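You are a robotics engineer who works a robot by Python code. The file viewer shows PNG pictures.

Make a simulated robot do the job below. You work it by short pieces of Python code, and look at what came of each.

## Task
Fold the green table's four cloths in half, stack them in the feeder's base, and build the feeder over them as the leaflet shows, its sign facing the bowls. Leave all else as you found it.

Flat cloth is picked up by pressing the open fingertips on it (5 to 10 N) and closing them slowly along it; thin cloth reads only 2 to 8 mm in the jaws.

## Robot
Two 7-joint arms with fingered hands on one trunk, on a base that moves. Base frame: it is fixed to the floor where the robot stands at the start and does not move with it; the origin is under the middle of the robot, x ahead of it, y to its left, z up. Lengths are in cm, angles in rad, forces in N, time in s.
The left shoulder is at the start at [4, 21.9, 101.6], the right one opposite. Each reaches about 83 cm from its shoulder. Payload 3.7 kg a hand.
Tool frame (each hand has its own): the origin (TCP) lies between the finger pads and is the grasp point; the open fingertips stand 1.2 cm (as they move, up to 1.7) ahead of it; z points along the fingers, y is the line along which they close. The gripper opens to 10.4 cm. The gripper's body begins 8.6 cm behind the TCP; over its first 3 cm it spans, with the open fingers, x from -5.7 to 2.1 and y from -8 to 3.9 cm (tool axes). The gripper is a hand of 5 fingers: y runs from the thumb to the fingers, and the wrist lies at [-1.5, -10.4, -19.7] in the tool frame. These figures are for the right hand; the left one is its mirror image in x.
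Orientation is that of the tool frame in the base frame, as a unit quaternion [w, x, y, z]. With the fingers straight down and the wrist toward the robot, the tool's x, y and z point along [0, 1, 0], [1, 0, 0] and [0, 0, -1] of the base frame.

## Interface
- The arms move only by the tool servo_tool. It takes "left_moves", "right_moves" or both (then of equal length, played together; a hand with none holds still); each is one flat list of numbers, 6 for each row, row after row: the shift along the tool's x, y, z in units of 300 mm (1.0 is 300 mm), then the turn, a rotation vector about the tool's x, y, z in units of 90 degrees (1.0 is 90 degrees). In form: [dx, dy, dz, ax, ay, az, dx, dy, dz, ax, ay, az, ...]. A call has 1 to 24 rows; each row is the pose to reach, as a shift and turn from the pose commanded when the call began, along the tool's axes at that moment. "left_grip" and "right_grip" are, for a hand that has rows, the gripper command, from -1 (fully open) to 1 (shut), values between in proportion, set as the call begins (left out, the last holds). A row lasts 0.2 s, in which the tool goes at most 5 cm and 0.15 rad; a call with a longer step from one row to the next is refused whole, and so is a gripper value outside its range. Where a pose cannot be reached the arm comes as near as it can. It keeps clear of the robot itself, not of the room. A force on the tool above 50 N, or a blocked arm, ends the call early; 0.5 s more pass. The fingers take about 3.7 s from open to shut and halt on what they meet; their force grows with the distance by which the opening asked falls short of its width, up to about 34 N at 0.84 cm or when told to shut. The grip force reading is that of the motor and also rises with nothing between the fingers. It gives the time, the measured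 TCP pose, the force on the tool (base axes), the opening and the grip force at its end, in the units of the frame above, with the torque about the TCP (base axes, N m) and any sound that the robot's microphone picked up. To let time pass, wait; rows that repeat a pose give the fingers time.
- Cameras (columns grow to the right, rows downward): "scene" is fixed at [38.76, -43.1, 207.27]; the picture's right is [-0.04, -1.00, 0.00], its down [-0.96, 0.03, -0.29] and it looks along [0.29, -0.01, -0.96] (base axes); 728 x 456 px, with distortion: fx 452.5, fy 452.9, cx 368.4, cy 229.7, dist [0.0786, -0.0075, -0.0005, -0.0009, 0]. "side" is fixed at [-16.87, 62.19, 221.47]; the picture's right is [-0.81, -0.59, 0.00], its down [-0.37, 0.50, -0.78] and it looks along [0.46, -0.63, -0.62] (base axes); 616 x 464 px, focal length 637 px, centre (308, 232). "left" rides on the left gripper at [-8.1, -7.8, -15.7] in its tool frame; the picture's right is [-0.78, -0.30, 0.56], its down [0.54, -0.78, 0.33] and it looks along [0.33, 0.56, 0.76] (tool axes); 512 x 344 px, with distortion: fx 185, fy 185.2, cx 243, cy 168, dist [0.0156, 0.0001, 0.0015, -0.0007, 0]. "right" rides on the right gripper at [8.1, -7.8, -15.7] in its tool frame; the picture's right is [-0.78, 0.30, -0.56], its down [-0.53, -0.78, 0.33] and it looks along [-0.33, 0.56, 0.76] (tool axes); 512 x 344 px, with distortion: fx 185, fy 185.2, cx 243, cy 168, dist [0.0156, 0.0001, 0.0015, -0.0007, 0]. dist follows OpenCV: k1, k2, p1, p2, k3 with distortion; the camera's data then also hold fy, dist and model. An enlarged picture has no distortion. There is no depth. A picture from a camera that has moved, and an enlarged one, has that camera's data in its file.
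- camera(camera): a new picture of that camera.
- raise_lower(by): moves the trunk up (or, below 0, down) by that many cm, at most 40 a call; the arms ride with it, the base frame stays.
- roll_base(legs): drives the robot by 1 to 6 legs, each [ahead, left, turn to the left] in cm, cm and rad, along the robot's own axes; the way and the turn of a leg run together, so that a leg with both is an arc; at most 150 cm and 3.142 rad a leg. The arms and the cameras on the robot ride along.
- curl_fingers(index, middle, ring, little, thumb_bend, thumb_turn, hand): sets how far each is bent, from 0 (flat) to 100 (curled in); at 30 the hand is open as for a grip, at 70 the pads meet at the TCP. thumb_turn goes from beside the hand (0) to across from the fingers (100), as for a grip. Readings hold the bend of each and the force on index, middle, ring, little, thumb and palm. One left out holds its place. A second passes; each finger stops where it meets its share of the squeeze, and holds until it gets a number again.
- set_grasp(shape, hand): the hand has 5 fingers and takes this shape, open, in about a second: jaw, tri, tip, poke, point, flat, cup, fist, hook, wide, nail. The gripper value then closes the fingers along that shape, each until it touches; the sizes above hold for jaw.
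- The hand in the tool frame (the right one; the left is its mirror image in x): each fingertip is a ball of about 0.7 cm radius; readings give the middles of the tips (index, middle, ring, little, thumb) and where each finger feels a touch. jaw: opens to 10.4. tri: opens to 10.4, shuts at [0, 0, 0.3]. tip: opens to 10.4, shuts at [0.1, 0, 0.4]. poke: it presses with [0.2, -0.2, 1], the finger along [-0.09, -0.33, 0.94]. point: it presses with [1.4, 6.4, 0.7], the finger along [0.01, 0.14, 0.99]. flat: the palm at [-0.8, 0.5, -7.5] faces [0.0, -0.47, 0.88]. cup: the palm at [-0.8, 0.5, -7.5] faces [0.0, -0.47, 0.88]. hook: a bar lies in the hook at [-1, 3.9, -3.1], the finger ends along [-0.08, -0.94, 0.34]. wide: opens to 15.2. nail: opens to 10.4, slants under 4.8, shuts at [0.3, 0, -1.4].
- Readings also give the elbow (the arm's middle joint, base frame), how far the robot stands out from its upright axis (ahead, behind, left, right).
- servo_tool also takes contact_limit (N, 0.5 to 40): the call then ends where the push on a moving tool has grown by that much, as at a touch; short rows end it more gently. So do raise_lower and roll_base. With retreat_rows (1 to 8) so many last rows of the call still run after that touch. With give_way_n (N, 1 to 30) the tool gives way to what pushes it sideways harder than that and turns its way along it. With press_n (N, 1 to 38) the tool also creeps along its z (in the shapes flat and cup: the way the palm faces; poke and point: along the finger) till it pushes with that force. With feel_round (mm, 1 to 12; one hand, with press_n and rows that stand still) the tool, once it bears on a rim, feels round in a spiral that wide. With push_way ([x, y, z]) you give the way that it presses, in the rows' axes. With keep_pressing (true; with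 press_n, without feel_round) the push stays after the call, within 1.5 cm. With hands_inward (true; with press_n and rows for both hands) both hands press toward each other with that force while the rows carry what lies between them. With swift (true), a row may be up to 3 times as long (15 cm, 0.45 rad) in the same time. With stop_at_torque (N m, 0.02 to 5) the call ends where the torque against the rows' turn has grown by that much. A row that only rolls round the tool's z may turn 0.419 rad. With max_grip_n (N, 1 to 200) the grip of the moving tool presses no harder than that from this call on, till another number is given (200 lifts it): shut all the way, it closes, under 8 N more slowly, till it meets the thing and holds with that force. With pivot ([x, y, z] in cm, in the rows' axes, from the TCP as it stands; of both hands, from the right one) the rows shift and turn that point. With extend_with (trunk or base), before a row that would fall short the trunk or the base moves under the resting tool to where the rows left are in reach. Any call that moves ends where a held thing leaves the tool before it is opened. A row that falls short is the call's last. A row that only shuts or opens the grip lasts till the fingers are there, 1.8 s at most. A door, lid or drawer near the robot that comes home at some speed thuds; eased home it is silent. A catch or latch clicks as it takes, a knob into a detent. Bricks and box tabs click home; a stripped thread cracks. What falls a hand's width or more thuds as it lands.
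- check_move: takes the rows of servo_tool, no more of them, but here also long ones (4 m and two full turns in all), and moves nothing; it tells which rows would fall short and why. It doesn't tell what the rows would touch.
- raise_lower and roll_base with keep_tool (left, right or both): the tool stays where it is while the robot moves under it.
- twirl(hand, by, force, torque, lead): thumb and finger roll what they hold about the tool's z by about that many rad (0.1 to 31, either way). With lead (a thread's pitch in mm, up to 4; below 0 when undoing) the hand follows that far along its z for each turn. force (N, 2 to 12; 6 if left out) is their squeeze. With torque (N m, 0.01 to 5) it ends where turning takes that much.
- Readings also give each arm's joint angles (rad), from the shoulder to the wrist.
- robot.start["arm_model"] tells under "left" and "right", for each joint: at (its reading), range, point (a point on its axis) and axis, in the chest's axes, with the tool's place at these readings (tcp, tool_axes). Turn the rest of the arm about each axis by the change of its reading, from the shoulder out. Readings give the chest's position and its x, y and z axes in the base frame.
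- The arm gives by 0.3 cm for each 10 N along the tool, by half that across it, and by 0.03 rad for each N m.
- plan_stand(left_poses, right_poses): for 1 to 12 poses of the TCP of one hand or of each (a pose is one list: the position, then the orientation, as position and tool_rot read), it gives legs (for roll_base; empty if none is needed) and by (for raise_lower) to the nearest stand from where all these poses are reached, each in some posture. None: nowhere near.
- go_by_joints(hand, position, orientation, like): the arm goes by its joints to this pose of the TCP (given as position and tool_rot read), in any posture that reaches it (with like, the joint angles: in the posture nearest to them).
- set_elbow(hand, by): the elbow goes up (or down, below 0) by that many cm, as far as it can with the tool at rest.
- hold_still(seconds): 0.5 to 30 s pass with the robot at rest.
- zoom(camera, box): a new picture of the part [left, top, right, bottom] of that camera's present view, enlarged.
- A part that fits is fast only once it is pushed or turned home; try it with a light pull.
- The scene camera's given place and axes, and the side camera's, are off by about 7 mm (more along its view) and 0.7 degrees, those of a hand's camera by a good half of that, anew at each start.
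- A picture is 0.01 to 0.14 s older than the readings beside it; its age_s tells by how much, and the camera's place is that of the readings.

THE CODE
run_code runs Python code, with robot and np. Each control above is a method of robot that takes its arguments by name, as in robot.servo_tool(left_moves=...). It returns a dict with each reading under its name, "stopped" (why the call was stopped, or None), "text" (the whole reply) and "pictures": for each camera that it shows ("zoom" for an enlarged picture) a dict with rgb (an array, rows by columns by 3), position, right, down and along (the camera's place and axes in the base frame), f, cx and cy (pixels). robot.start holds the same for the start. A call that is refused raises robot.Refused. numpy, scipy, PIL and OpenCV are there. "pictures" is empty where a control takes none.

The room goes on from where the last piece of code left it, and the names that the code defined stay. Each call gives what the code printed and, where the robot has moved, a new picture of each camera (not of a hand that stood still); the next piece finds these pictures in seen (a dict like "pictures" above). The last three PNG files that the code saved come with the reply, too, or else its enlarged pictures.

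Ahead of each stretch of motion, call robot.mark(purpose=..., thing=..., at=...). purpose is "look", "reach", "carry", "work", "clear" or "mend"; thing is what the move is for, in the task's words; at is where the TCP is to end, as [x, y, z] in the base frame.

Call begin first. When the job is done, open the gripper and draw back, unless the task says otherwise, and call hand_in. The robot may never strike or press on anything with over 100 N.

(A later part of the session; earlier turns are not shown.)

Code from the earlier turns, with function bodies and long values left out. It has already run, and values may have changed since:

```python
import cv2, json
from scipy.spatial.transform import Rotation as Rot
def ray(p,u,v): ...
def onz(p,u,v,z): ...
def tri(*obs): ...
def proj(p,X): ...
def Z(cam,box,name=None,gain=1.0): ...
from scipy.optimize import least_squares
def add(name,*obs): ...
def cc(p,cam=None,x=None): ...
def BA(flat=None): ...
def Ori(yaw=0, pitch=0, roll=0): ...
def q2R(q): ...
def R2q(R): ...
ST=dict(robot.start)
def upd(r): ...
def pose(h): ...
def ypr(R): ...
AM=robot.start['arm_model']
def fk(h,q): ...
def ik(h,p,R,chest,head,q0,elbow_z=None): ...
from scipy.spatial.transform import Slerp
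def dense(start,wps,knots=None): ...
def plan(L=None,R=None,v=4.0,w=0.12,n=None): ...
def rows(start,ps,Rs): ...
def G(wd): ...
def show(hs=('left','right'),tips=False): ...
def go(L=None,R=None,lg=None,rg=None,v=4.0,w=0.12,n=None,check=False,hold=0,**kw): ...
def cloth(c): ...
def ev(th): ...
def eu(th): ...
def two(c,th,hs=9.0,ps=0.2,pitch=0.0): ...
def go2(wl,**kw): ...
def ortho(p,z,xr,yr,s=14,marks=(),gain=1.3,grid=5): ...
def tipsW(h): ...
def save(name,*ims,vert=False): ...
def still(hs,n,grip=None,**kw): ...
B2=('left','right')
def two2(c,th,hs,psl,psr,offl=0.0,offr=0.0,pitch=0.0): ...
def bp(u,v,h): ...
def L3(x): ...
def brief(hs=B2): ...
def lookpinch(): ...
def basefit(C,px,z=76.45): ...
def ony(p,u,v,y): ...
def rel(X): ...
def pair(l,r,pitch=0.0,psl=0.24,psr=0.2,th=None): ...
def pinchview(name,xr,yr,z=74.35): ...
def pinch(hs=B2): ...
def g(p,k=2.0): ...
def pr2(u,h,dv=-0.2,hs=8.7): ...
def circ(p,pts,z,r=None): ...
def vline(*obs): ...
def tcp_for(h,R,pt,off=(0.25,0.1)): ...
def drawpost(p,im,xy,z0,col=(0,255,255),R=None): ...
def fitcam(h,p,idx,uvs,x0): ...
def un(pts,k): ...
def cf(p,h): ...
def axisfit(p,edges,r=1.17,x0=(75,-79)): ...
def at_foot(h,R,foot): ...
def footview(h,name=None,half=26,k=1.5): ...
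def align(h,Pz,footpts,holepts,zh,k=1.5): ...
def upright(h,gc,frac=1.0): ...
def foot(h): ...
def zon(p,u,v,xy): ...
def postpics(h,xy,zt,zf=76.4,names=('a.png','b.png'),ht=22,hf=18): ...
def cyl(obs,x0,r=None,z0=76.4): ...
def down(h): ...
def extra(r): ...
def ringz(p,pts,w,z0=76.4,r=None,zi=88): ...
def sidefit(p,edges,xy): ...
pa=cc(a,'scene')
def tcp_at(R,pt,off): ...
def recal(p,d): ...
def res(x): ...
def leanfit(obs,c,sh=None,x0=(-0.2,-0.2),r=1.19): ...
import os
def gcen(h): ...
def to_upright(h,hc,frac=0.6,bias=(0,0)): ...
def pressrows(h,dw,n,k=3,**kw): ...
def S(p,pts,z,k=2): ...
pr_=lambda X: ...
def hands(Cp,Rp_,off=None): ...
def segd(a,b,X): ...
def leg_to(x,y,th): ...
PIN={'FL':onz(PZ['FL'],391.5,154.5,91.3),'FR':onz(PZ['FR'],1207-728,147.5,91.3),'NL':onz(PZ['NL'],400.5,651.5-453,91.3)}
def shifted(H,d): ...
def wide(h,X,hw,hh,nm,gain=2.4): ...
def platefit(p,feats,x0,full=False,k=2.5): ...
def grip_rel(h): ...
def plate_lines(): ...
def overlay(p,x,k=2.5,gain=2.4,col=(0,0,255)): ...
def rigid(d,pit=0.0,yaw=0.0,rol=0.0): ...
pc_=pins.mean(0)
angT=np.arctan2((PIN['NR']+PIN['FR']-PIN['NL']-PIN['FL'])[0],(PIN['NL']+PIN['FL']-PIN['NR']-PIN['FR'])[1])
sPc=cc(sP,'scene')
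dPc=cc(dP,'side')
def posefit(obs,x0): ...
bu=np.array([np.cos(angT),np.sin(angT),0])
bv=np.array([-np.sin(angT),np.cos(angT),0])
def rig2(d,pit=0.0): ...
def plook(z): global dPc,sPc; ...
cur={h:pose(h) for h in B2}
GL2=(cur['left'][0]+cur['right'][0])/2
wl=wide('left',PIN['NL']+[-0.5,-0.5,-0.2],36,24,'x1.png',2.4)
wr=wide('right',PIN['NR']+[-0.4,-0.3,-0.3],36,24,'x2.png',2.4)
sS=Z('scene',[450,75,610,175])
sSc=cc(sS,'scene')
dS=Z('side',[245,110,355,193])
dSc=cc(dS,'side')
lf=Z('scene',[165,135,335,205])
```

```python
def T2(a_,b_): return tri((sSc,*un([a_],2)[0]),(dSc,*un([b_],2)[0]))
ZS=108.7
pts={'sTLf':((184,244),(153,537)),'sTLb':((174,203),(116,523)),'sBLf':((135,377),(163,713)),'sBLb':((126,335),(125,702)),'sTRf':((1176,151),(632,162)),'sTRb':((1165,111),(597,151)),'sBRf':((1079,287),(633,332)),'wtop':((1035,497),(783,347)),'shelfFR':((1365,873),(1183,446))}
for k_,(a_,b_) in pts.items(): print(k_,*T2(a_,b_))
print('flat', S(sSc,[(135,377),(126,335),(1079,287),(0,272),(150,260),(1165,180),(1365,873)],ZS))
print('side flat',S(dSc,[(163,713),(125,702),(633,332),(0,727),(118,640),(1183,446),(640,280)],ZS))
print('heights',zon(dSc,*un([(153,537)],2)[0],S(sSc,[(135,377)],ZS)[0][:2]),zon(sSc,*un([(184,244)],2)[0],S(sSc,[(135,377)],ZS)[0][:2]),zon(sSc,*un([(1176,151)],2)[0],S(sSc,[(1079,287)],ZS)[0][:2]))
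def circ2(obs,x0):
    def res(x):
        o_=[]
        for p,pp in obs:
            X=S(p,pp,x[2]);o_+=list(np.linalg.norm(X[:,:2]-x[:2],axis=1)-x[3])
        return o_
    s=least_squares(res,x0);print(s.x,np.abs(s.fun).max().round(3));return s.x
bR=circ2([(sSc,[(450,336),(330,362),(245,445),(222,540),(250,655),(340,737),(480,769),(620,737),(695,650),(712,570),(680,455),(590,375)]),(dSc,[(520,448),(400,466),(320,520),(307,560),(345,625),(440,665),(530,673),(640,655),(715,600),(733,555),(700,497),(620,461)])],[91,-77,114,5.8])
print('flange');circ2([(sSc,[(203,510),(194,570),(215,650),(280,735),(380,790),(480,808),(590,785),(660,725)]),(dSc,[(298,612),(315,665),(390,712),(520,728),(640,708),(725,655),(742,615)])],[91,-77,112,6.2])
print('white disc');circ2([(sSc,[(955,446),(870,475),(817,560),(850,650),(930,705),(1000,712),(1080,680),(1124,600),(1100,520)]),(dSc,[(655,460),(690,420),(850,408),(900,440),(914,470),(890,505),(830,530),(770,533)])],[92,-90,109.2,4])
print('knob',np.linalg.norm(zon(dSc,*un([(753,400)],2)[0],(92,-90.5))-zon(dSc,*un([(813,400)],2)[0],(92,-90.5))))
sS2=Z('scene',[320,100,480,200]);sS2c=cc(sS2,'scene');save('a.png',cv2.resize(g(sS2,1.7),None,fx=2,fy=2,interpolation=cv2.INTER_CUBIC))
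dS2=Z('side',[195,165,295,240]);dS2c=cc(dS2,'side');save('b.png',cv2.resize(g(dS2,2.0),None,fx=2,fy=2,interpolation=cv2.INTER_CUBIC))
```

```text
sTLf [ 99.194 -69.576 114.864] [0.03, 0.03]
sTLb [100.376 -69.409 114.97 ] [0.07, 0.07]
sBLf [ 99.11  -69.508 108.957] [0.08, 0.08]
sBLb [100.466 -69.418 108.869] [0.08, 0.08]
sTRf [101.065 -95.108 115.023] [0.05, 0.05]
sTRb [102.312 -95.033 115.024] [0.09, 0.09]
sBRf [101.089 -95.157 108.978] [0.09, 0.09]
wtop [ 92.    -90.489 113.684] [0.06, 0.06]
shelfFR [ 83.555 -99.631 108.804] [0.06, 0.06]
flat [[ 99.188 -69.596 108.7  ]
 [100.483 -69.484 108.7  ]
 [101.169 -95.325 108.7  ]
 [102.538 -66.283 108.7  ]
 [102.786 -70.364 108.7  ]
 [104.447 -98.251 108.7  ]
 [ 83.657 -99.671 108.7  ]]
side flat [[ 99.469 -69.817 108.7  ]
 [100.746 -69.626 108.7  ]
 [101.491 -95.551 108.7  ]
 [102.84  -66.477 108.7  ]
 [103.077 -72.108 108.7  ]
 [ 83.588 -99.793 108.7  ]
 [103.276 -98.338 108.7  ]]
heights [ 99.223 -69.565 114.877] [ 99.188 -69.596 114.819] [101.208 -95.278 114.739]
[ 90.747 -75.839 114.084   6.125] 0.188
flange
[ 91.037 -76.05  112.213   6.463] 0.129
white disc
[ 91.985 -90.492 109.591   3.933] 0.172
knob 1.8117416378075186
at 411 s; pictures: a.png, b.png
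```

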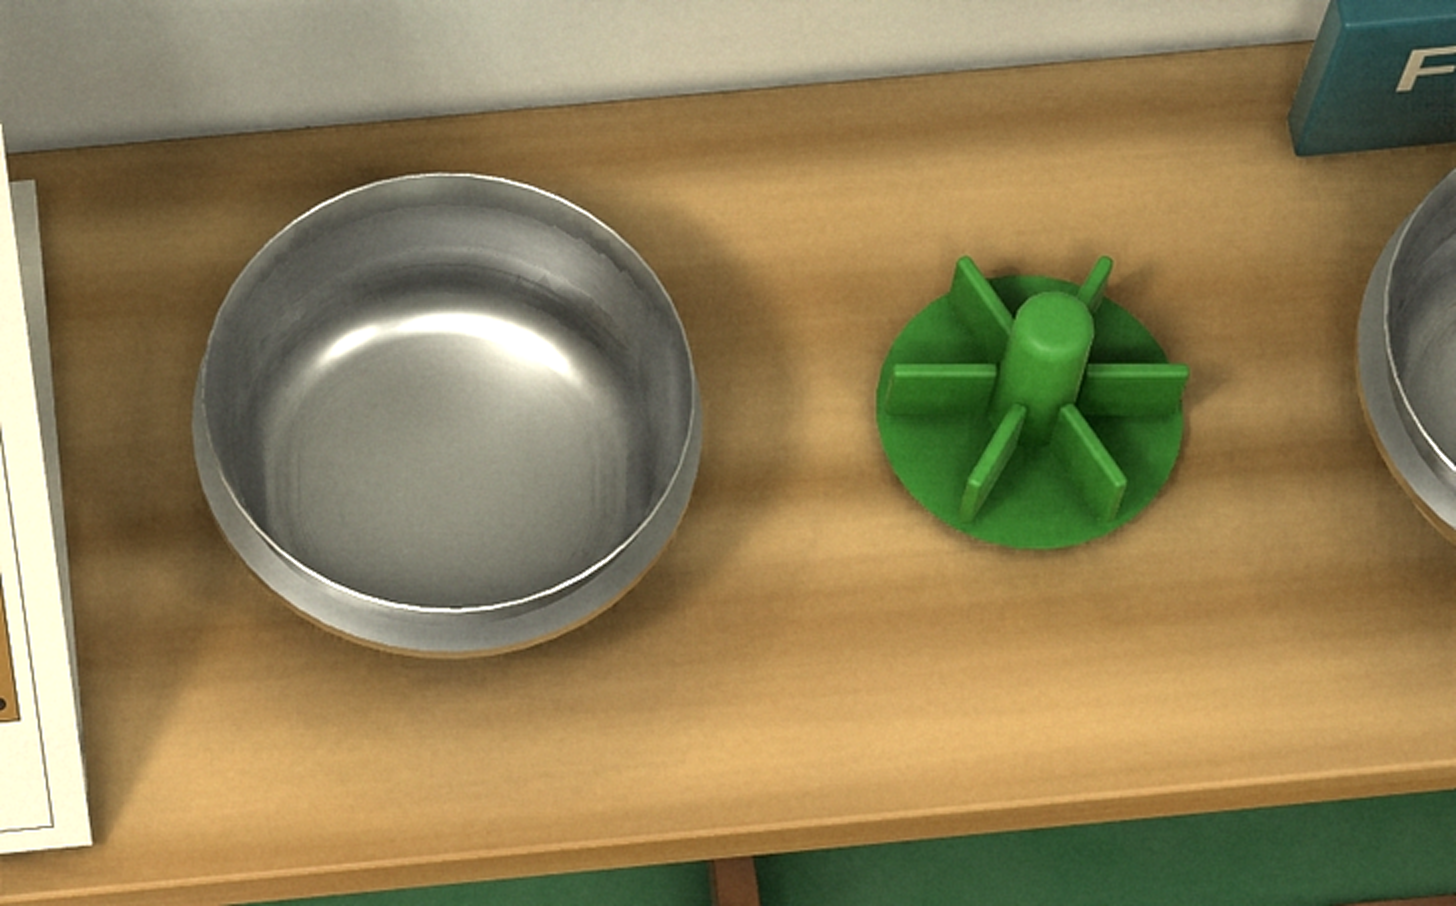

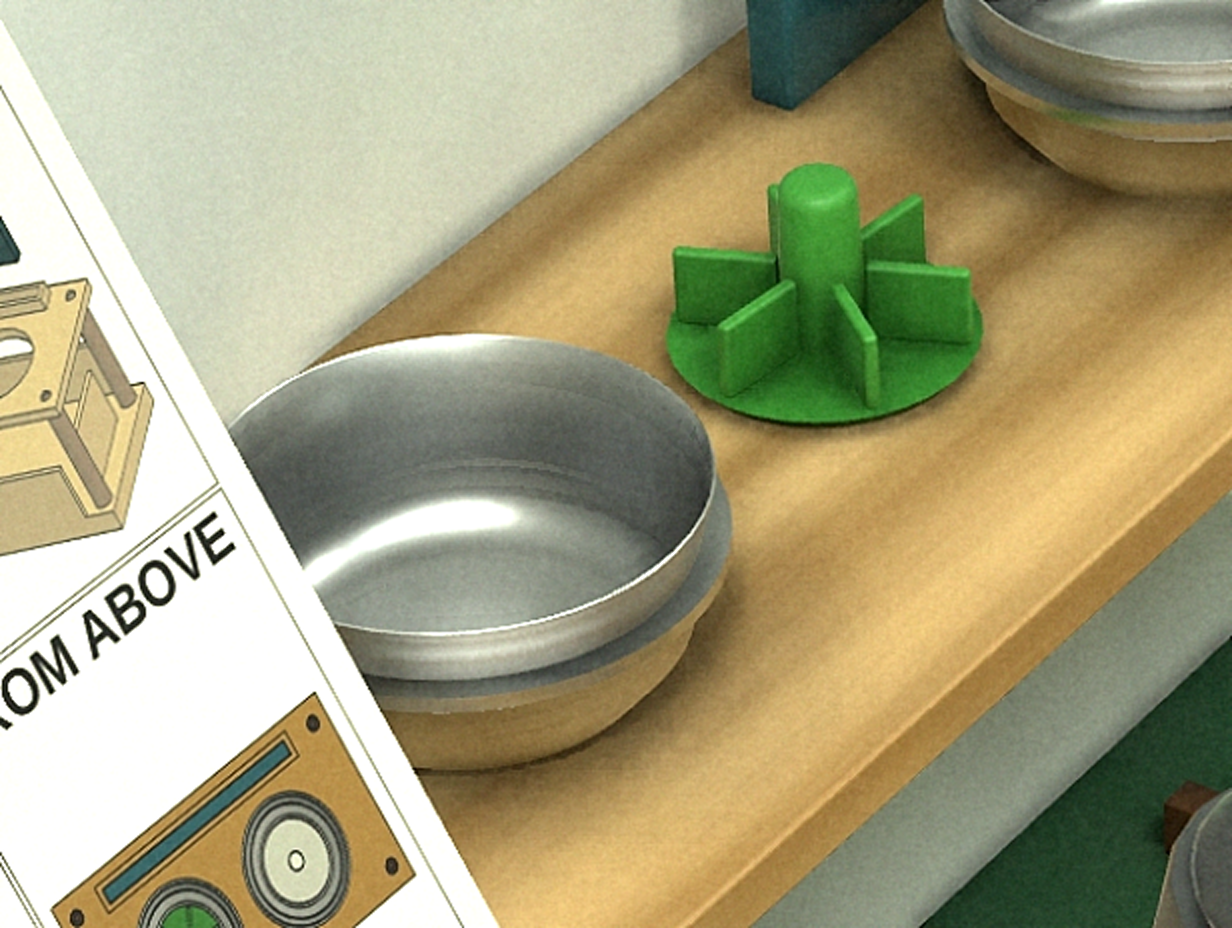

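```python
bL=circ2([(sS2c,[(450,173),(330,198),(240,280),(203,380),(225,490),(320,578),(450,610),(580,580),(665,495),(695,390),(660,280),(570,203)]),(dS2c,[(470,333),(330,361),(240,418),(345,626),(450,634),(580,612),(680,545),(716,470),(690,405),(600,352)])],[89,-46,114,6])
print('flange');circ2([(sS2c,[(192,420),(215,520),(300,610),(450,650),(600,605),(680,515),(702,420)]),(dS2c,[(380,697),(480,700),(620,668),(705,600),(733,525)])],[89,-46,112,6.4])
print('green');gD=circ2([(sS2c,[(877,400),(905,325),(1030,277),(1150,320),(1182,430),(1140,510),(1040,548),(930,512)]),(dS2c,[(668,340),(700,390),(820,421),(930,395),(983,330)])],[91.9,-61.8,109,3.9])
print(tri((sS2c,*un([(1054,322)],2)[0]),(dS2c,*un([(818,182)],2)[0])),'fin',tri((sS2c,*un([(1187,371)],2)[0]),(dS2c,*un([(920,198)],2)[0])),np.linalg.norm(zon(dS2c,*un([(779,230)],2)[0],(91.9,-61.8))-zon(dS2c,*un([(860,230)],2)[0],(91.9,-61.8))))
print('wall at shelf',S(sS2c,[(10,153),(700,93),(1310,42)],108.9),'leaflet',S(sS2c,[(92,845),(35,180)],108.9))
a=robot.camera(camera='scene')['pictures']['scene'];pa=cc(a,'scene');sp=cc(robot.camera(camera='side')['pictures']['side'],'side')
print('leaflet top right',tri((pa,313.5,61.5),(sp,186.5,151)))
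print('corner',vline((sSc,*un([(1410,3)],2)[0]),(sSc,*un([(1215,255)],2)[0]),(dSc,*un([(650,10)],2)[0]),(dSc,*un([(652,250)],2)[0])))
```

```text
[ 90.072 -46.558 114.065   6.068] 0.153
flange
[ 90.111 -46.545 112.332   6.376] 0.105
green
[ 91.675 -61.77  109.237   3.991] 0.158
(array([ 91.629, -61.712, 113.737]), [0.06, 0.06]) fin (array([ 91.51 , -65.458, 111.298]), [0.06, 0.06]) 2.0252045055472254
wall at shelf [[100.28  -35.332 108.9  ]
 [101.549 -53.764 108.9  ]
 [102.62  -70.251 108.9  ]] leaflet [[ 80.298 -37.345 108.9  ]
 [ 99.437 -35.993 108.9  ]]
leaflet top right (array([ 95.201, -36.473, 134.903]), [0.03, 0.03])
corner [ 105.941 -102.585]
at 411 s; pictures: none, as the robot has not moved
```

```python
SG=np.array([100.75,-82.3,114.95]);SA=0.074;su=np.array([np.cos(SA),np.sin(SA),0]);sv=np.array([-np.sin(SA),np.cos(SA),0])
PT=np.array([pc_[0],pc_[1],90.9]);pl_=lambda u,v,z=0:PT+u*bu+v*bv+[0,0,z]
Rs=Ori(SA,-0.42,0)
tasks=[('right',(62,-80,112),Ori(0.1,-0.3,0)),('right',(75,-81,120),Rs),('right',(88,-82,119.5),Rs),('right',(100,-82.6,118),Rs),('right',(100,-82.6,113.4),Rs),('right',pl_(7.7,0,4.5),Ori(angT,-0.3,0)),
('right',(90.9,-76,113.2),Ori(0.4,0,0)),('right',pl_(-1.45,-7.54,1.1),Ori(0.55,0,0)),('right',(92,-90.5,112.7),Ori(0.2,-0.2,0)),('right',pl_(-1.45,-7.54,0.7),Ori(0.55,-0.2,0)),
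('left',(90.1,-46.55,113.2),Ori(-0.3,0,0)),('left',pl_(-1.45,7.54,1.1),Ori(-0.4,0,0)),('left',(91.65,-61.75,112.7),Ori(-0.5,-0.2,0)),('left',pl_(-1.45,7.54,0.7),Ori(-0.4,-0.2,0))]
for st_ in ((26.3,-45.5,-0.08,120),(27.5,-45.8,-0.08,120)):
    print(st_);qq={h:np.array(ST[h+'_joint angles']) for h in B2}
    for h,X,R in tasks:
        qq[h],e,pts=ik(h,X,R,np.array([st_[0],st_[1],st_[3]]),st_[2],qq[h]);print('  ',h,np.round(X,0),qq[h].round(2),round(e,2),'elbow',pts[3].round(0))
```

```text
(26.3, -45.5, -0.08, 120)
   right [ 62 -80 112] [ 1.29  1.77 -0.97  2.44  1.32 -0.93  0.67] 0.0 elbow [ 22. -98. 123.]
   right [ 75 -81 120] [ 1.47  1.31 -0.96  2.02  1.21 -1.12  0.59] 0.0 elbow [ 36. -98. 120.]
   right [ 88. -82. 120.] [ 1.51  0.96 -1.04  1.5   1.13 -1.04  0.37] 0.0 elbow [ 46. -94. 120.]
   right [100. -83. 118.] [ 1.59  0.56 -1.05  0.77  1.2  -0.88 -0.02] 0.0 elbow [ 55. -85. 122.]
   right [100. -83. 113.] [ 1.5   0.6  -1.05  0.84  1.18 -0.81  0.02] 0.0 elbow [ 54. -86. 119.]
   right [ 70. -72.  95.] [ 0.81  1.23 -1.09  2.32  0.41 -1.    1.12] 0.0 elbow [ 36. -97. 112.]
   right [ 91. -76. 113.] [ 1.51  0.51 -0.82  0.91  1.18 -1.44 -0.21] 0.0 elbow [ 56. -84. 120.]
   right [ 61. -80.  92.] [ 1.01  1.57 -1.32  2.16  1.42 -0.66 -0.03] 0.0 elbow [ 28. -99. 120.]
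   right [ 92. -90. 113.] [ 1.61  0.78 -1.2   0.81  1.56 -1.06 -0.32] 0.0 elbow [ 51. -90. 122.]
   right [ 61. -80.  92.] [ 1.23  1.66 -1.67  2.17  1.52 -0.35 -0.23] 0.0 elbow [ 25. -99. 120.]
   left [ 90. -47. 113.] [ 1.75  0.27 -1.43  1.15  1.25 -1.31  0.68] 0.0 elbow [ 63. -20. 126.]
   left [ 60. -65.  92.] [ 1.35 -0.13 -1.68  1.8   0.7  -1.58  1.63] 0.0 elbow [ 62. -32. 113.]
   left [ 92. -62. 113.] [ 1.66 -0.08 -1.32  0.84  1.05 -1.07  0.56] 0.0 elbow [ 63. -31. 123.]
   left [ 60. -65.  92.] [ 1.17 -0.11 -1.68  1.88  0.32 -1.7   1.59] 0.0 elbow [ 60. -32. 107.]
(27.5, -45.8, -0.08, 120)
   right [ 62 -80 112] [ 1.28  1.81 -0.96  2.47  1.34 -0.91  0.68] 0.0 elbow [ 22. -98. 123.]
   right [ 75 -81 120] [ 1.46  1.34 -0.95  2.06  1.21 -1.13  0.61] 0.0 elbow [ 36. -99. 120.]
   right [ 88. -82. 120.] [ 1.5   0.99 -1.04  1.56  1.13 -1.05  0.41] 0.0 elbow [ 46. -95. 120.]
   right [100. -83. 118.] [ 1.57  0.62 -1.05  0.88  1.18 -0.9   0.05] 0.0 elbow [ 55. -87. 121.]
   right [100. -83. 113.] [ 1.48  0.65 -1.06  0.95  1.15 -0.82  0.09] 0.0 elbow [ 55. -88. 119.]
   right [ 70. -72.  95.] [ 0.83  1.25 -1.13  2.37  0.38 -1.01  1.17] 0.0 elbow [ 37. -98. 113.]
   right [ 91. -76. 113.] [ 1.49  0.56 -0.85  1.01  1.21 -1.45 -0.16] 0.0 elbow [ 56. -85. 119.]
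   right [ 61. -80.  92.] [ 1.03  1.61 -1.36  2.2   1.4  -0.65 -0.01] 0.0 elbow [  28. -100.  120.]
   right [ 92. -90. 113.] [ 1.6   0.84 -1.22  0.91  1.56 -1.05 -0.26] 0.0 elbow [ 50. -92. 122.]
   right [ 61. -80.  92.] [ 1.24  1.7  -1.71  2.2   1.49 -0.34 -0.21] 0.0 elbow [ 25. -99. 121.]
   left [ 90. -47. 113.] [ 1.75  0.31 -1.43  1.23  1.24 -1.32  0.73] 0.0 elbow [ 64. -19. 126.]
   left [ 60. -65.  92.] [ 1.35 -0.14 -1.69  1.83  0.7  -1.6   1.66] 0.0 elbow [ 63. -33. 113.]
   left [ 92. -62. 113.] [ 1.65 -0.04 -1.33  0.95  1.03 -1.1   0.62] 0.0 elbow [ 64. -30. 123.]
   left [ 60. -65.  92.] [ 1.18 -0.12 -1.7   1.91  0.33 -1.73  1.63] 0.0 elbow [ 61. -32. 108.]
at 411 s; pictures: none, as the robot has not moved
```

```python
import inspect
show(tips=True)
ps=robot.camera(camera='scene')['pictures']['scene'];pd=robot.camera(camera='side')['pictures']['side']
save('a.png',cv2.resize(g(ps,1.3),None,fx=2,fy=2,interpolation=cv2.INTER_CUBIC))
save('b.png',cv2.resize(g(pd,1.3),None,fx=2,fy=2,interpolation=cv2.INTER_CUBIC))
print(SG,SA,su,sv,ypr(Rs),bL,bR,gD)
```

```text
t 411.3 stopped None robot [25.89, -45.34, -0.218] chest [25.87, -46.15, 110.98]
left [ 52.12 -64.44  90.64] ypr [-0.121 -0.163  0.008] F [-0.4, 0.2, 0.1] T [-0.04, -0.03, 0.0] w 4.74 gf 0.1 elbow [60.89, -42.69, 114.3]
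   q [1.689, -0.302, -1.703, 2.005, 1.045, -1.965, 2.334] ff [0.1, 0.0, 0.0, 0.1, 0.0, 0.0]
   tips [[-0.95, 2.97, 0.46], [0.95, 3.12, 0.4], [2.51, -0.66, -5.58], [3.63, -0.93, -6.21], [0.03, -3.14, 0.26]]
right [ 53.87 -81.86  90.47] ypr [ 0.221 -0.164 -0.013] F [-0.3, 0.0, 0.3] T [-0.01, -0.02, -0.04] w 4.66 gf 0.1 elbow [14.78, -98.11, 113.59]
   q [1.087, 1.766, -1.26, 2.473, 1.131, -0.646, 0.492] ff [0.1, 0.0, 0.0, 0.0, 0.1, 0.1]
   tips [[0.77, 2.92, 0.42], [-0.89, 3.08, 0.4], [-2.49, -0.65, -5.53], [-3.71, -0.84, -6.26], [0.06, -3.18, 0.27]]
[100.75 -82.3  114.95] 0.074 [0.997 0.074 0.   ] [-0.074  0.997  0.   ] [ 0.074 -0.42   0.   ] [ 90.072 -46.558 114.065   6.068] [ 90.747 -75.839 114.084   6.125] [ 91.675 -61.77  109.237   3.991]
at 411 s; pictures: a.png, b.png
```

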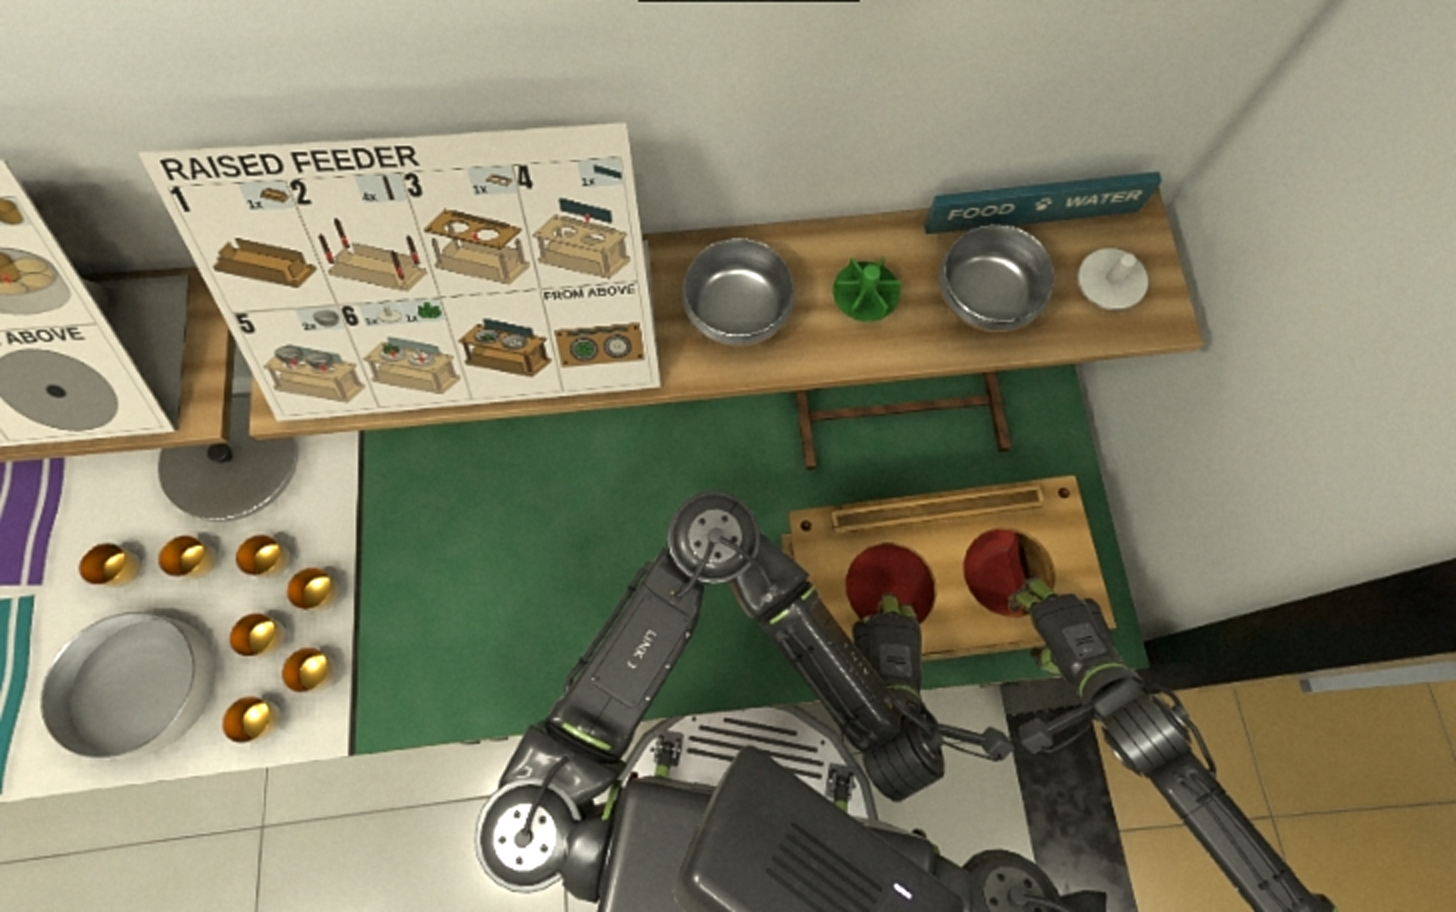

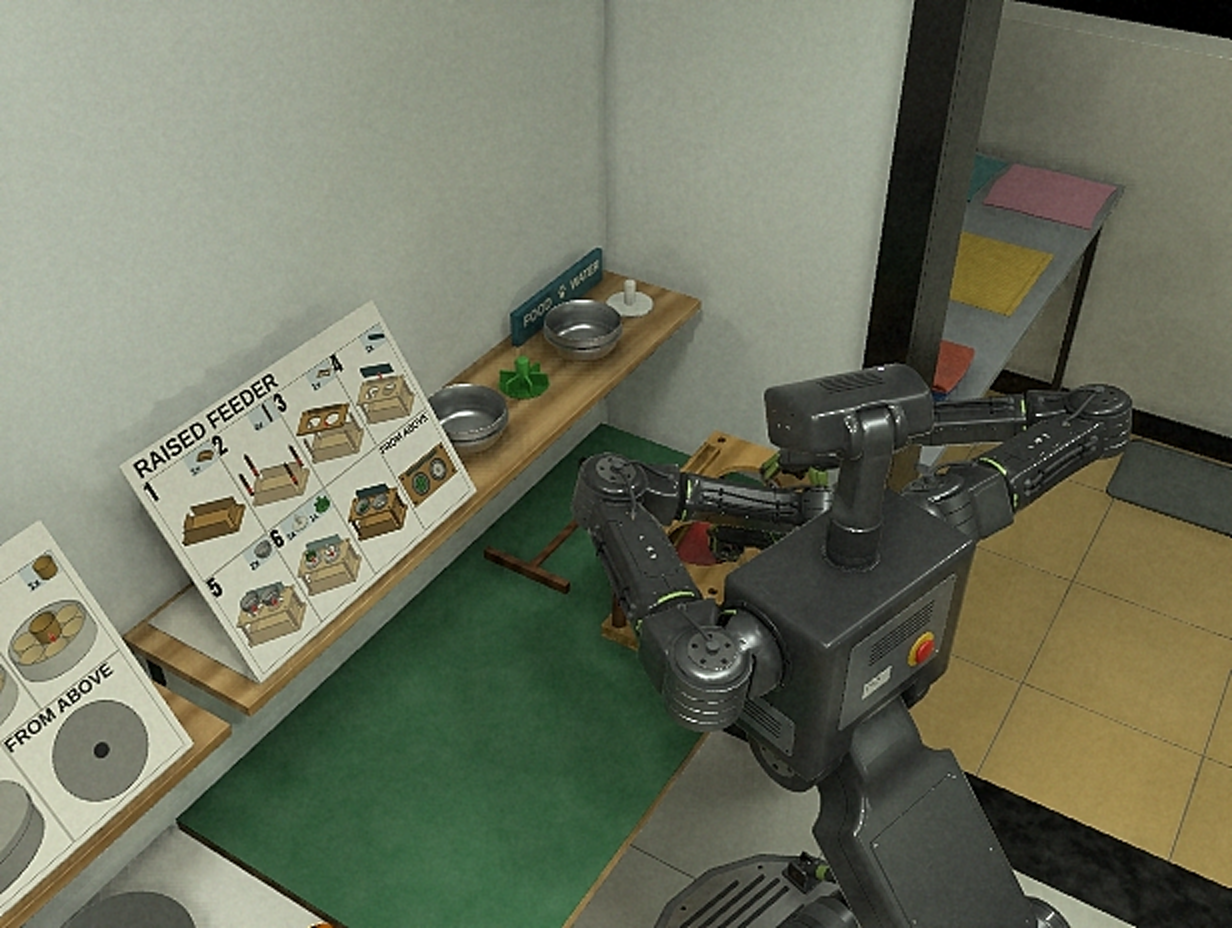

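```python
Z('scene',[255,72,335,150],'a.png',1.2);Z('scene',[222,135,335,205],'b.png',1.2);Z('scene',[115,140,235,212],'c.png',1.2)
```

```text
at 411 s; pictures: a.png, b.png, c.png
```

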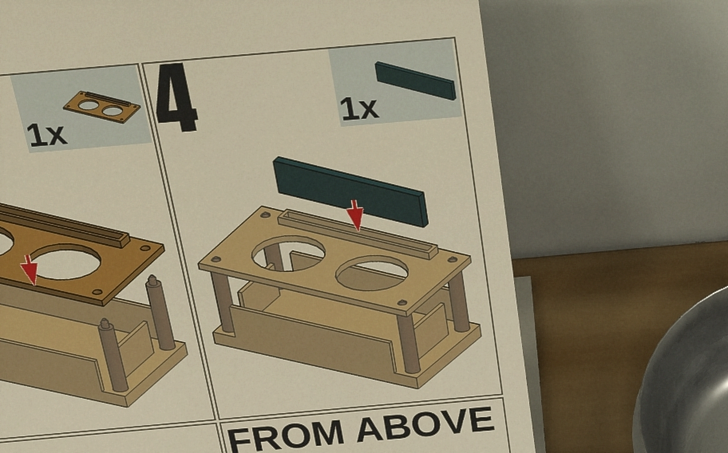

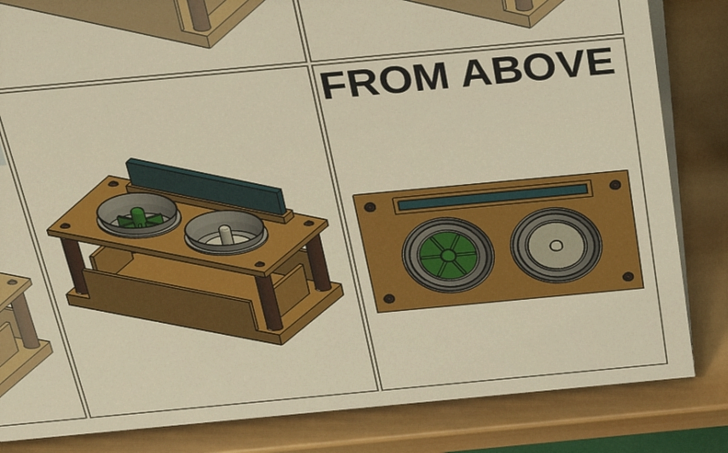

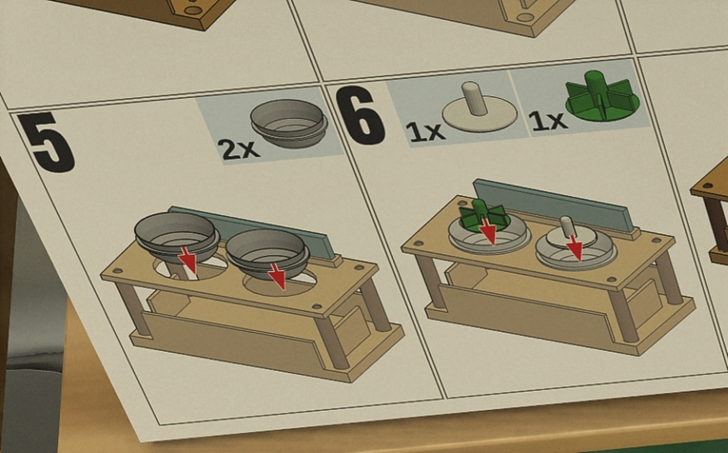

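```python
pL,RL=pose('left');pR,RR=pose('right')
robot.mark(purpose='clear',thing='top plate',at=[float(x) for x in pR+[0,0,13]])
r=go(L=[(pL+[0,0,4],RL)],R=[(pR+[0,0,4],RR)],v=2.0)
show()
if not r['stopped']:
    r=upd(robot.raise_lower(by=9));show()
    robot.mark(purpose='reach',thing='sign',at=[99.3,-82.6,118.5])
    lg_=leg_to(26.5,-45.6,-0.08);print(lg_)
    r=upd(robot.roll_base(legs=[lg_]));show();print(ST['stands out'])
```

```text
t 412.3 stopped None robot [25.89, -45.34, -0.218] chest [25.88, -46.15, 110.99]
left [ 52.16 -64.45  94.68] ypr [-0.122 -0.162  0.011] F [-0.2, -0.2, -0.1] T [0.02, -0.04, 0.03] w 4.74 gf 0.1 elbow [60.6, -42.2, 118.0]
   q [1.81, -0.286, -1.618, 2.007, 1.161, -1.955, 2.309] ff [0.0, 0.1, 0.0, 0.0, 0.1, 0.1]
right [ 53.84 -81.78  94.5 ] ypr [ 0.221 -0.163 -0.011] F [-0.5, 0.2, 0.0] T [-0.02, -0.05, -0.06] w 4.66 gf 0.1 elbow [14.31, -97.9, 113.8]
   q [1.148, 1.784, -1.131, 2.48, 1.335, -0.756, 0.414] ff [0.0, 0.0, 0.0, 0.0, 0.0, 0.0]
t 414.0 stopped None robot [25.89, -45.34, -0.218] chest [25.93, -46.2, 120.03]
left [ 52.2  -64.47 103.61] ypr [-0.122 -0.162  0.011] F [-0.6, -0.1, 0.2] T [0.01, -0.05, 0.02] w 4.74 gf 0.1 elbow [60.6, -42.2, 126.98]
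   q [1.808, -0.286, -1.62, 2.007, 1.161, -1.953, 2.311] ff [0.0, 0.1, 0.0, 0.0, 0.1, 0.0]
right [ 53.97 -81.82 103.48] ypr [ 0.221 -0.163 -0.011] F [-0.4, 0.3, 0.2] T [-0.05, -0.03, -0.07] w 4.66 gf 0.1 elbow [14.41, -97.89, 122.82]
   q [1.148, 1.778, -1.133, 2.477, 1.333, -0.757, 0.414] ff [0.0, 0.0, 0.0, 0.0, 0.0, 0.0]
[0.6423476092971832, -0.16669738354735367, 0.138]
t 415.5 stopped None robot [26.96, -45.98, -0.08] chest [26.65, -46.42, 120.04]
left [ 55.26 -60.8  103.68] ypr [ 0.021 -0.163  0.008] F [-0.3, 0.0, -0.1] T [0.0, -0.05, 0.01] w 4.74 gf 0.1 elbow [60.29, -37.51, 127.09]
   q [1.81, -0.284, -1.62, 2.007, 1.161, -1.953, 2.309] ff [0.0, 0.0, 0.0, 0.0, 0.1, 0.0]
right [ 59.43 -77.75 103.52] ypr [ 0.362 -0.162 -0.01 ] F [-0.3, 0.0, 0.2] T [0.0, -0.03, -0.04] w 4.66 gf 0.0 elbow [22.39, -99.29, 122.82]
   q [1.148, 1.78, -1.133, 2.477, 1.335, -0.757, 0.412] ff [0.0, 0.0, 0.0, 0.0, 0.0, 0.1]
[41.0, 32.0, 28.0, 61.0]
at 416 s; pictures: scene, right, left, side
```

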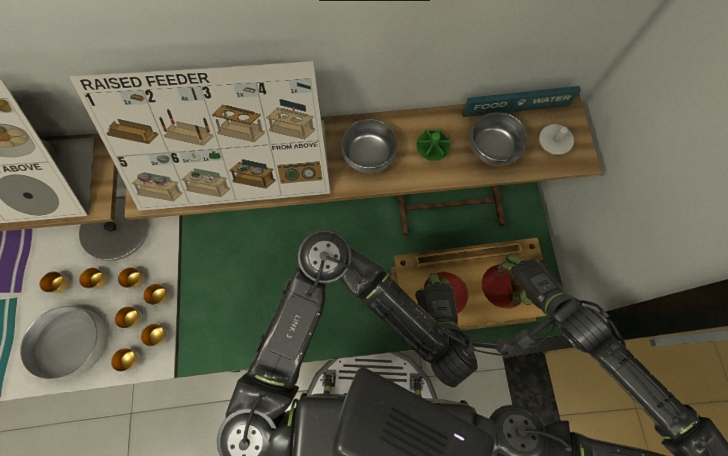

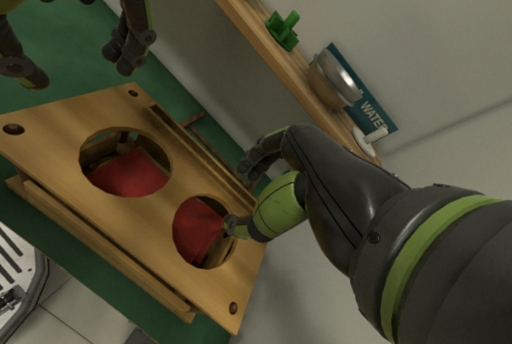

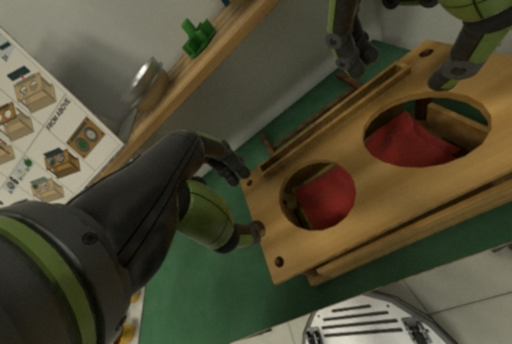

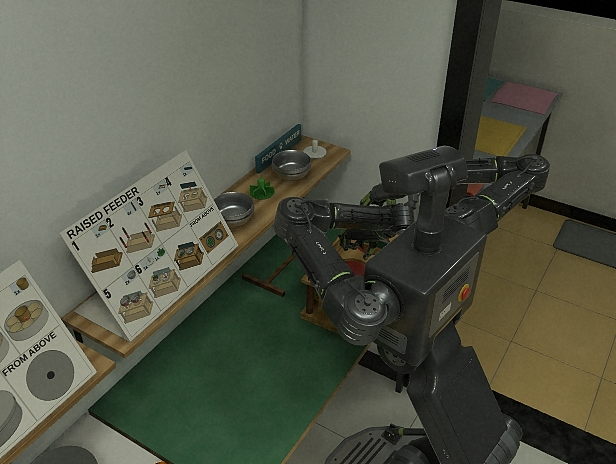

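```python
chest=np.array(ST['chest position']);head=ST['robot x, y, heading'][2]
def simpath(h,wps,ez=None,n=8,pr=True):
    q=np.array(ST[h+'_joint angles']);p0,R0_=pose(h);out=[]
    for p1,R1 in wps:
        sl=Slerp([0,1],Rot.concatenate([R0_,R1]))
        for t in np.linspace(0,1,n+1)[1:]:
            p=p0+(np.array(p1)-p0)*t
            q,e,pts=ik(h,p,sl(t),np.array(ST['chest position']),ST['robot x, y, heading'][2],q,ez)
            out.append((p,q,e,pts))
            if pr: print(np.round(p,1),'e',round(e,2),'elb',np.round(pts[3],1),'wr',np.round(pts[5],1),'q',np.round(q,2))
        p0,R0_=np.array(p1),R1
    return out
wR=[(np.array([70,-79.5,118.]),Ori(0.2,-0.3,0)),(np.array([88,-82,121.5]),Rs),(np.array([98.5,-82.7,119.]),Rs)]
o=simpath('right',wR,n=4);print(o[0][3][:2])
print();o=simpath('right',wR,ez=135,n=4)
print(AM['right']['range'])
```

```text
[ 62.1 -78.2 107.1] e 0.0 elb [ 24.6 -99.8 122. ] wr [ 49.1 -83.9 124.5] q [ 1.21  1.7  -1.05  2.4   1.4  -0.86  0.43]
[ 64.7 -78.6 110.8] e 0.0 elb [  27.3 -100.1  121.1] wr [ 51.  -84.  127.6] q [ 1.27  1.6  -0.97  2.32  1.42 -0.97  0.46]
[ 67.4 -79.1 114.4] e 0.0 elb [  30.5 -100.1  120.5] wr [ 52.9 -84.1 130.7] q [ 1.34  1.5  -0.92  2.23  1.42 -1.09  0.48]
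[ 70.  -79.5 118. ] e 0.0 elb [ 33.9 -99.8 120.3] wr [ 54.8 -84.1 133.8] q [ 1.42  1.39 -0.89  2.13  1.4  -1.19  0.5 ]
[ 74.5 -80.1 118.9] e 0.0 elb [ 37.6 -99.  119.9] wr [ 58.7 -84.3 134.2] q [ 1.44  1.27 -0.92  1.99  1.31 -1.19  0.48]
[ 79.  -80.8 119.8] e 0.0 elb [ 41.  -97.8 119.8] wr [ 62.6 -84.5 134.5] q [ 1.46  1.15 -0.94  1.85  1.23 -1.18  0.46]
[ 83.5 -81.4 120.6] e 0.0 elb [ 44.2 -96.3 119.9] wr [ 66.6 -84.7 134.9] q [ 1.49  1.04 -0.96  1.69  1.17 -1.15  0.42]
[ 88.  -82.  121.5] e 0.0 elb [ 47.2 -94.4 120.3] wr [ 70.6 -84.8 135.3] q [ 1.52  0.93 -0.98  1.51  1.12 -1.11  0.38]
[ 90.6 -82.2 120.9] e 0.0 elb [ 48.9 -93.1 120.3] wr [ 73.2 -85.  134.6] q [ 1.53  0.86 -1.    1.39  1.11 -1.07  0.32]
[ 93.2 -82.4 120.2] e 0.0 elb [ 50.6 -91.6 120.4] wr [ 75.8 -85.1 134. ] q [ 1.53  0.79 -1.01  1.26  1.11 -1.03  0.26]
[ 95.9 -82.5 119.6] e 0.0 elb [ 52.4 -89.8 120.6] wr [ 78.5 -85.3 133.4] q [ 1.55  0.71 -1.01  1.11  1.12 -0.99  0.18]
[ 98.5 -82.7 119. ] e 0.0 elb [ 54.2 -87.6 121.1] wr [ 81.1 -85.5 132.8] q [ 1.57  0.62 -1.02  0.93  1.14 -0.94  0.08]
[[ 29.47  -61.554 120.13 ]
 [ 28.925 -68.382 120.141]]

[ 62.1 -78.2 107.1] e 0.0 elb [ 24.6 -96.1 135. ] wr [ 49.1 -83.9 124.5] q [ 0.27  2.08 -0.35  2.4   1.43 -0.39  0.56]
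[ 64.7 -78.6 110.8] e 0.0 elb [ 25.4 -96.2 135. ] wr [ 51.  -84.  127.6] q [ 0.22  2.07 -0.19  2.32  1.55 -0.46  0.52]
[ 67.4 -79.1 114.4] e 0.0 elb [ 26.6 -96.4 135. ] wr [ 52.9 -84.1 130.7] q [ 0.14  2.05 -0.01  2.23  1.63 -0.54  0.52]
[ 70.  -79.5 118. ] e 0.0 elb [ 28.2 -96.5 135. ] wr [ 54.8 -84.1 133.8] q [ 0.03  2.04  0.19  2.13  1.66 -0.61  0.53]
[ 74.5 -80.1 118.9] e 0.0 elb [ 31.9 -96.3 135. ] wr [ 58.7 -84.3 134.2] q [-0.22  2.06  0.41  1.99  1.6  -0.61  0.57]
[ 79.  -80.8 119.8] e 0.0 elb [ 35.5 -95.7 135. ] wr [ 62.6 -84.5 134.5] q [-0.44  2.11  0.59  1.85  1.57 -0.6   0.58]
[ 83.5 -81.4 120.6] e 0.0 elb [ 39.  -94.6 135. ] wr [ 66.6 -84.7 134.9] q [-0.61  2.17  0.72  1.69  1.57 -0.58  0.58]
[ 88.  -82.  121.5] e 0.0 elb [ 42.4 -93.  135. ] wr [ 70.6 -84.8 135.3] q [-0.74  2.26  0.81  1.51  1.6  -0.55  0.54]
[ 90.6 -82.2 120.9] e 0.0 elb [ 44.6 -91.7 135. ] wr [ 73.2 -85.  134.6] q [-0.81  2.33  0.81  1.39  1.69 -0.5   0.46]
[ 93.2 -82.4 120.2] e 0.0 elb [ 46.9 -90.  135. ] wr [ 75.8 -85.1 134. ] q [-0.87  2.41  0.79  1.26  1.83 -0.46  0.34]
[ 95.9 -82.5 119.6] e 0.0 elb [ 49.3 -87.8 135. ] wr [ 78.5 -85.3 133.4] q [-0.92  2.51  0.73  1.11  2.07 -0.41  0.16]
[ 98.5 -82.7 119. ] e 0.01 elb [ 51.7 -86.3 133.1] wr [ 81.1 -85.5 132.7] q [-1.03  2.57  0.81  0.93  2.17 -0.45  0.02]
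[[-1.15192, 2.96706], [-0.40143, 2.56563], [-2.56563, 2.56563], [0.03491, 2.51327], [-2.86234, 2.86234], [-2.00713, 2.00713], [-3.00197, 3.00197]]
at 416 s; pictures: none, as the robot has not moved
```

```python
lg_=leg_to(27.3,-41.5,-0.08);print(lg_)
r=upd(robot.roll_base(legs=[lg_]));show()
o=simpath('right',wR+[(np.array([99.8,-82.6,113.3]),Rs)],n=2)
RbL=Ori(-0.35,0,0)
wL=[(np.array([66,-52,116.]),Ori(-0.15,-0.1,0)),(np.array([80,-48,121.]),RbL),(np.array([89.4,-47.2,119.]),RbL),(np.array([89.4,-47.2,113.4]),RbL)]
print();o=simpath('left',wL,n=2)
```

```text
[-0.019105248839002952, 4.49284264018525, 0.0]
t 417.0 stopped None robot [27.01, -41.33, -0.075] chest [26.99, -41.72, 120.03]
left [ 55.59 -56.12 103.71] ypr [ 0.021 -0.162  0.007] F [-0.2, 0.0, 0.7] T [0.01, 0.04, 0.01] w 4.74 gf 0.0 elbow [60.71, -33.0, 127.12]
   q [1.81, -0.283, -1.618, 2.009, 1.161, -1.955, 2.309] ff [0.0, 0.1, 0.0, 0.1, 0.0, 0.0]
right [ 59.74 -73.07 103.57] ypr [ 0.364 -0.162 -0.012] F [-0.1, 0.4, 0.4] T [-0.06, 0.0, -0.05] w 4.66 gf 0.1 elbow [22.77, -94.79, 122.79]
   q [1.15, 1.778, -1.131, 2.478, 1.335, -0.757, 0.414] ff [0.1, 0.0, 0.0, 0.0, 0.0, 0.1]
[ 64.9 -76.3 110.8] e 0.0 elb [ 25.8 -95.2 121.7] wr [ 51.1 -81.7 127.6] q [ 1.26  1.68 -0.99  2.28  1.5  -0.92  0.34]
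[ 70.  -79.5 118. ] e 0.0 elb [ 31.  -95.4 120.7] wr [ 54.8 -84.1 133.8] q [ 1.39  1.5  -0.89  2.04  1.52 -1.11  0.32]
[ 79.  -80.8 119.8] e 0.0 elb [ 39.  -94.  119.9] wr [ 62.6 -84.5 134.5] q [ 1.45  1.24 -0.94  1.77  1.34 -1.12  0.31]
[ 88.  -82.  121.5] e 0.0 elb [ 46.  -90.8 120.4] wr [ 70.6 -84.8 135.3] q [ 1.52  1.   -0.98  1.43  1.22 -1.07  0.24]
[ 93.2 -82.4 120.2] e 0.0 elb [ 49.9 -88.  120.6] wr [ 75.8 -85.1 134. ] q [ 1.54  0.85 -1.    1.17  1.21 -1.    0.11]
[ 98.5 -82.7 119. ] e 0.0 elb [ 54.  -83.7 121.6] wr [ 81.1 -85.5 132.8] q [ 1.58  0.66 -1.    0.82  1.24 -0.93 -0.08]
[ 99.2 -82.6 116.2] e 0.0 elb [ 54.1 -83.7 120.2] wr [ 81.7 -85.4 129.9] q [ 1.53  0.66 -1.    0.82  1.24 -0.87 -0.09]
[ 99.8 -82.6 113.3] e 0.0 elb [ 54.3 -83.4 118.9] wr [ 82.4 -85.4 127.1] q [ 1.48  0.65 -1.    0.8   1.25 -0.82 -0.1 ]

[ 60.8 -54.1 109.9] e 0.0 elb [ 62.2 -26.2 129.9] wr [ 48.  -51.8 128.1] q [ 1.88 -0.06 -1.5   2.01  1.19 -1.86  2.  ]
[ 66. -52. 116.] e 0.0 elb [ 62.3 -20.7 131.6] wr [ 54.  -48.7 134.6] q [ 1.93  0.11 -1.4   1.91  1.24 -1.76  1.67]
[ 73.  -50.  118.5] e 0.0 elb [ 62.5 -17.3 130.7] wr [ 62.3 -45.8 137.7] q [ 1.91  0.22 -1.37  1.71  1.26 -1.62  1.3 ]
[ 80. -48. 121.] e 0.0 elb [ 62.6 -16.8 130.3] wr [ 70.7 -43.  140.7] q [ 1.89  0.23 -1.34  1.41  1.32 -1.53  0.91]
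[ 84.7 -47.6 120. ] e 0.0 elb [ 63.  -18.1 129.4] wr [ 75.4 -42.6 139.7] q [ 1.86  0.19 -1.35  1.23  1.3  -1.46  0.77]
[ 89.4 -47.2 119. ] e 0.0 elb [ 63.2 -20.4 128.7] wr [ 80.1 -42.2 138.7] q [ 1.84  0.12 -1.36  0.99  1.29 -1.38  0.61]
[ 89.4 -47.2 116.2] e 0.0 elb [ 63.6 -19.5 127.2] wr [ 80.1 -42.2 135.9] q [ 1.79  0.15 -1.38  1.05  1.26 -1.35  0.65]
[ 89.4 -47.2 113.4] e 0.0 elb [ 63.9 -18.9 125.8] wr [ 80.1 -42.2 133.1] q [ 1.74  0.17 -1.41  1.11  1.23 -1.31  0.69]
at 417 s; pictures: scene, right, left, side
```

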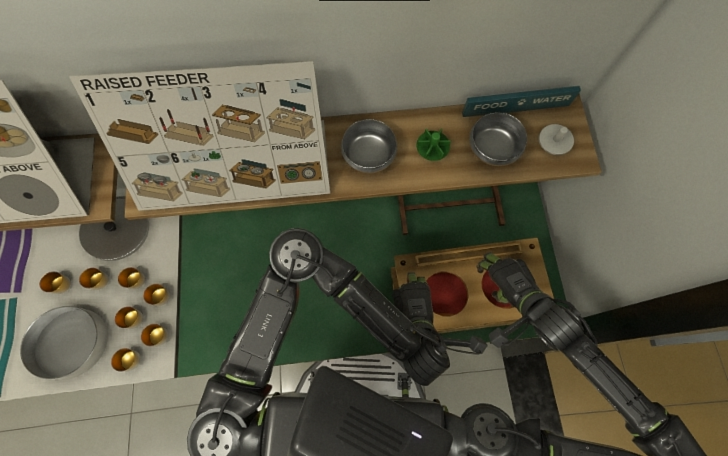

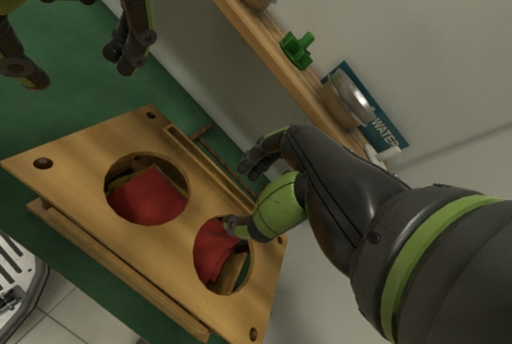

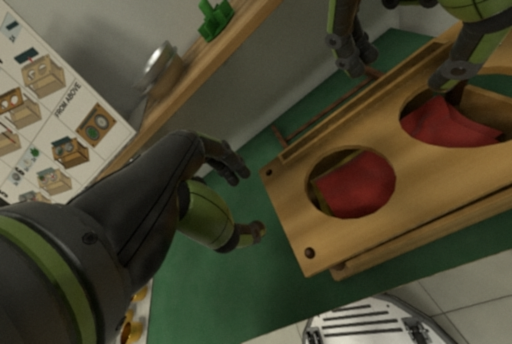

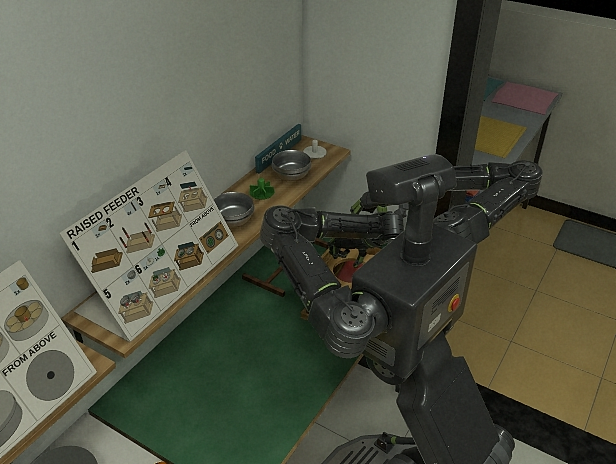

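```python
Rs=Ori(SA,-0.38,0)
wR=[(np.array([70,-77.5,117.]),Ori(0.22,-0.28,0)),(np.array([88,-81.5,121.5]),Rs),(np.array([98.3,-82.7,119.]),Rs)]
wL=[(np.array([65,-52,115.]),Ori(-0.12,-0.1,0)),(np.array([77,-48.5,121.]),Ori(-0.3,-0.03,0)),(np.array([86,-47.3,121.]),RbL)]
r=go(L=wL,R=wR,check=True)
robot.mark(purpose='reach',thing='sign',at=[98.3,-82.7,119.])
if 'short' not in r['text'][:400] or True:
    print(r.keys())
```

```text
15 rows; every row is in reach
left fingertips at the last pose, as now bent (base frame): [[88.4, -49.3, 120.7], [89.1, -47.6, 120.7], [86.1, -44.9, 126.7], [86.3, -43.7, 127.3], [83.0, -46.4, 120.8]]
right fingertips at the last pose, as now bent (base frame): [[101.1, -81.9, 119.8], [101.2, -83.6, 119.8], [95.6, -85.6, 124.0], [95.4, -86.8, 124.5], [95.4, -83.1, 117.6]]
dict_keys(['stopped', 'text', 'every row is in reach', 'left fingertips at the last pose, as now bent (base frame)', 'right fingertips at the last pose, as now bent (base frame)', 'pictures'])
at 417 s; pictures: scene, side
```

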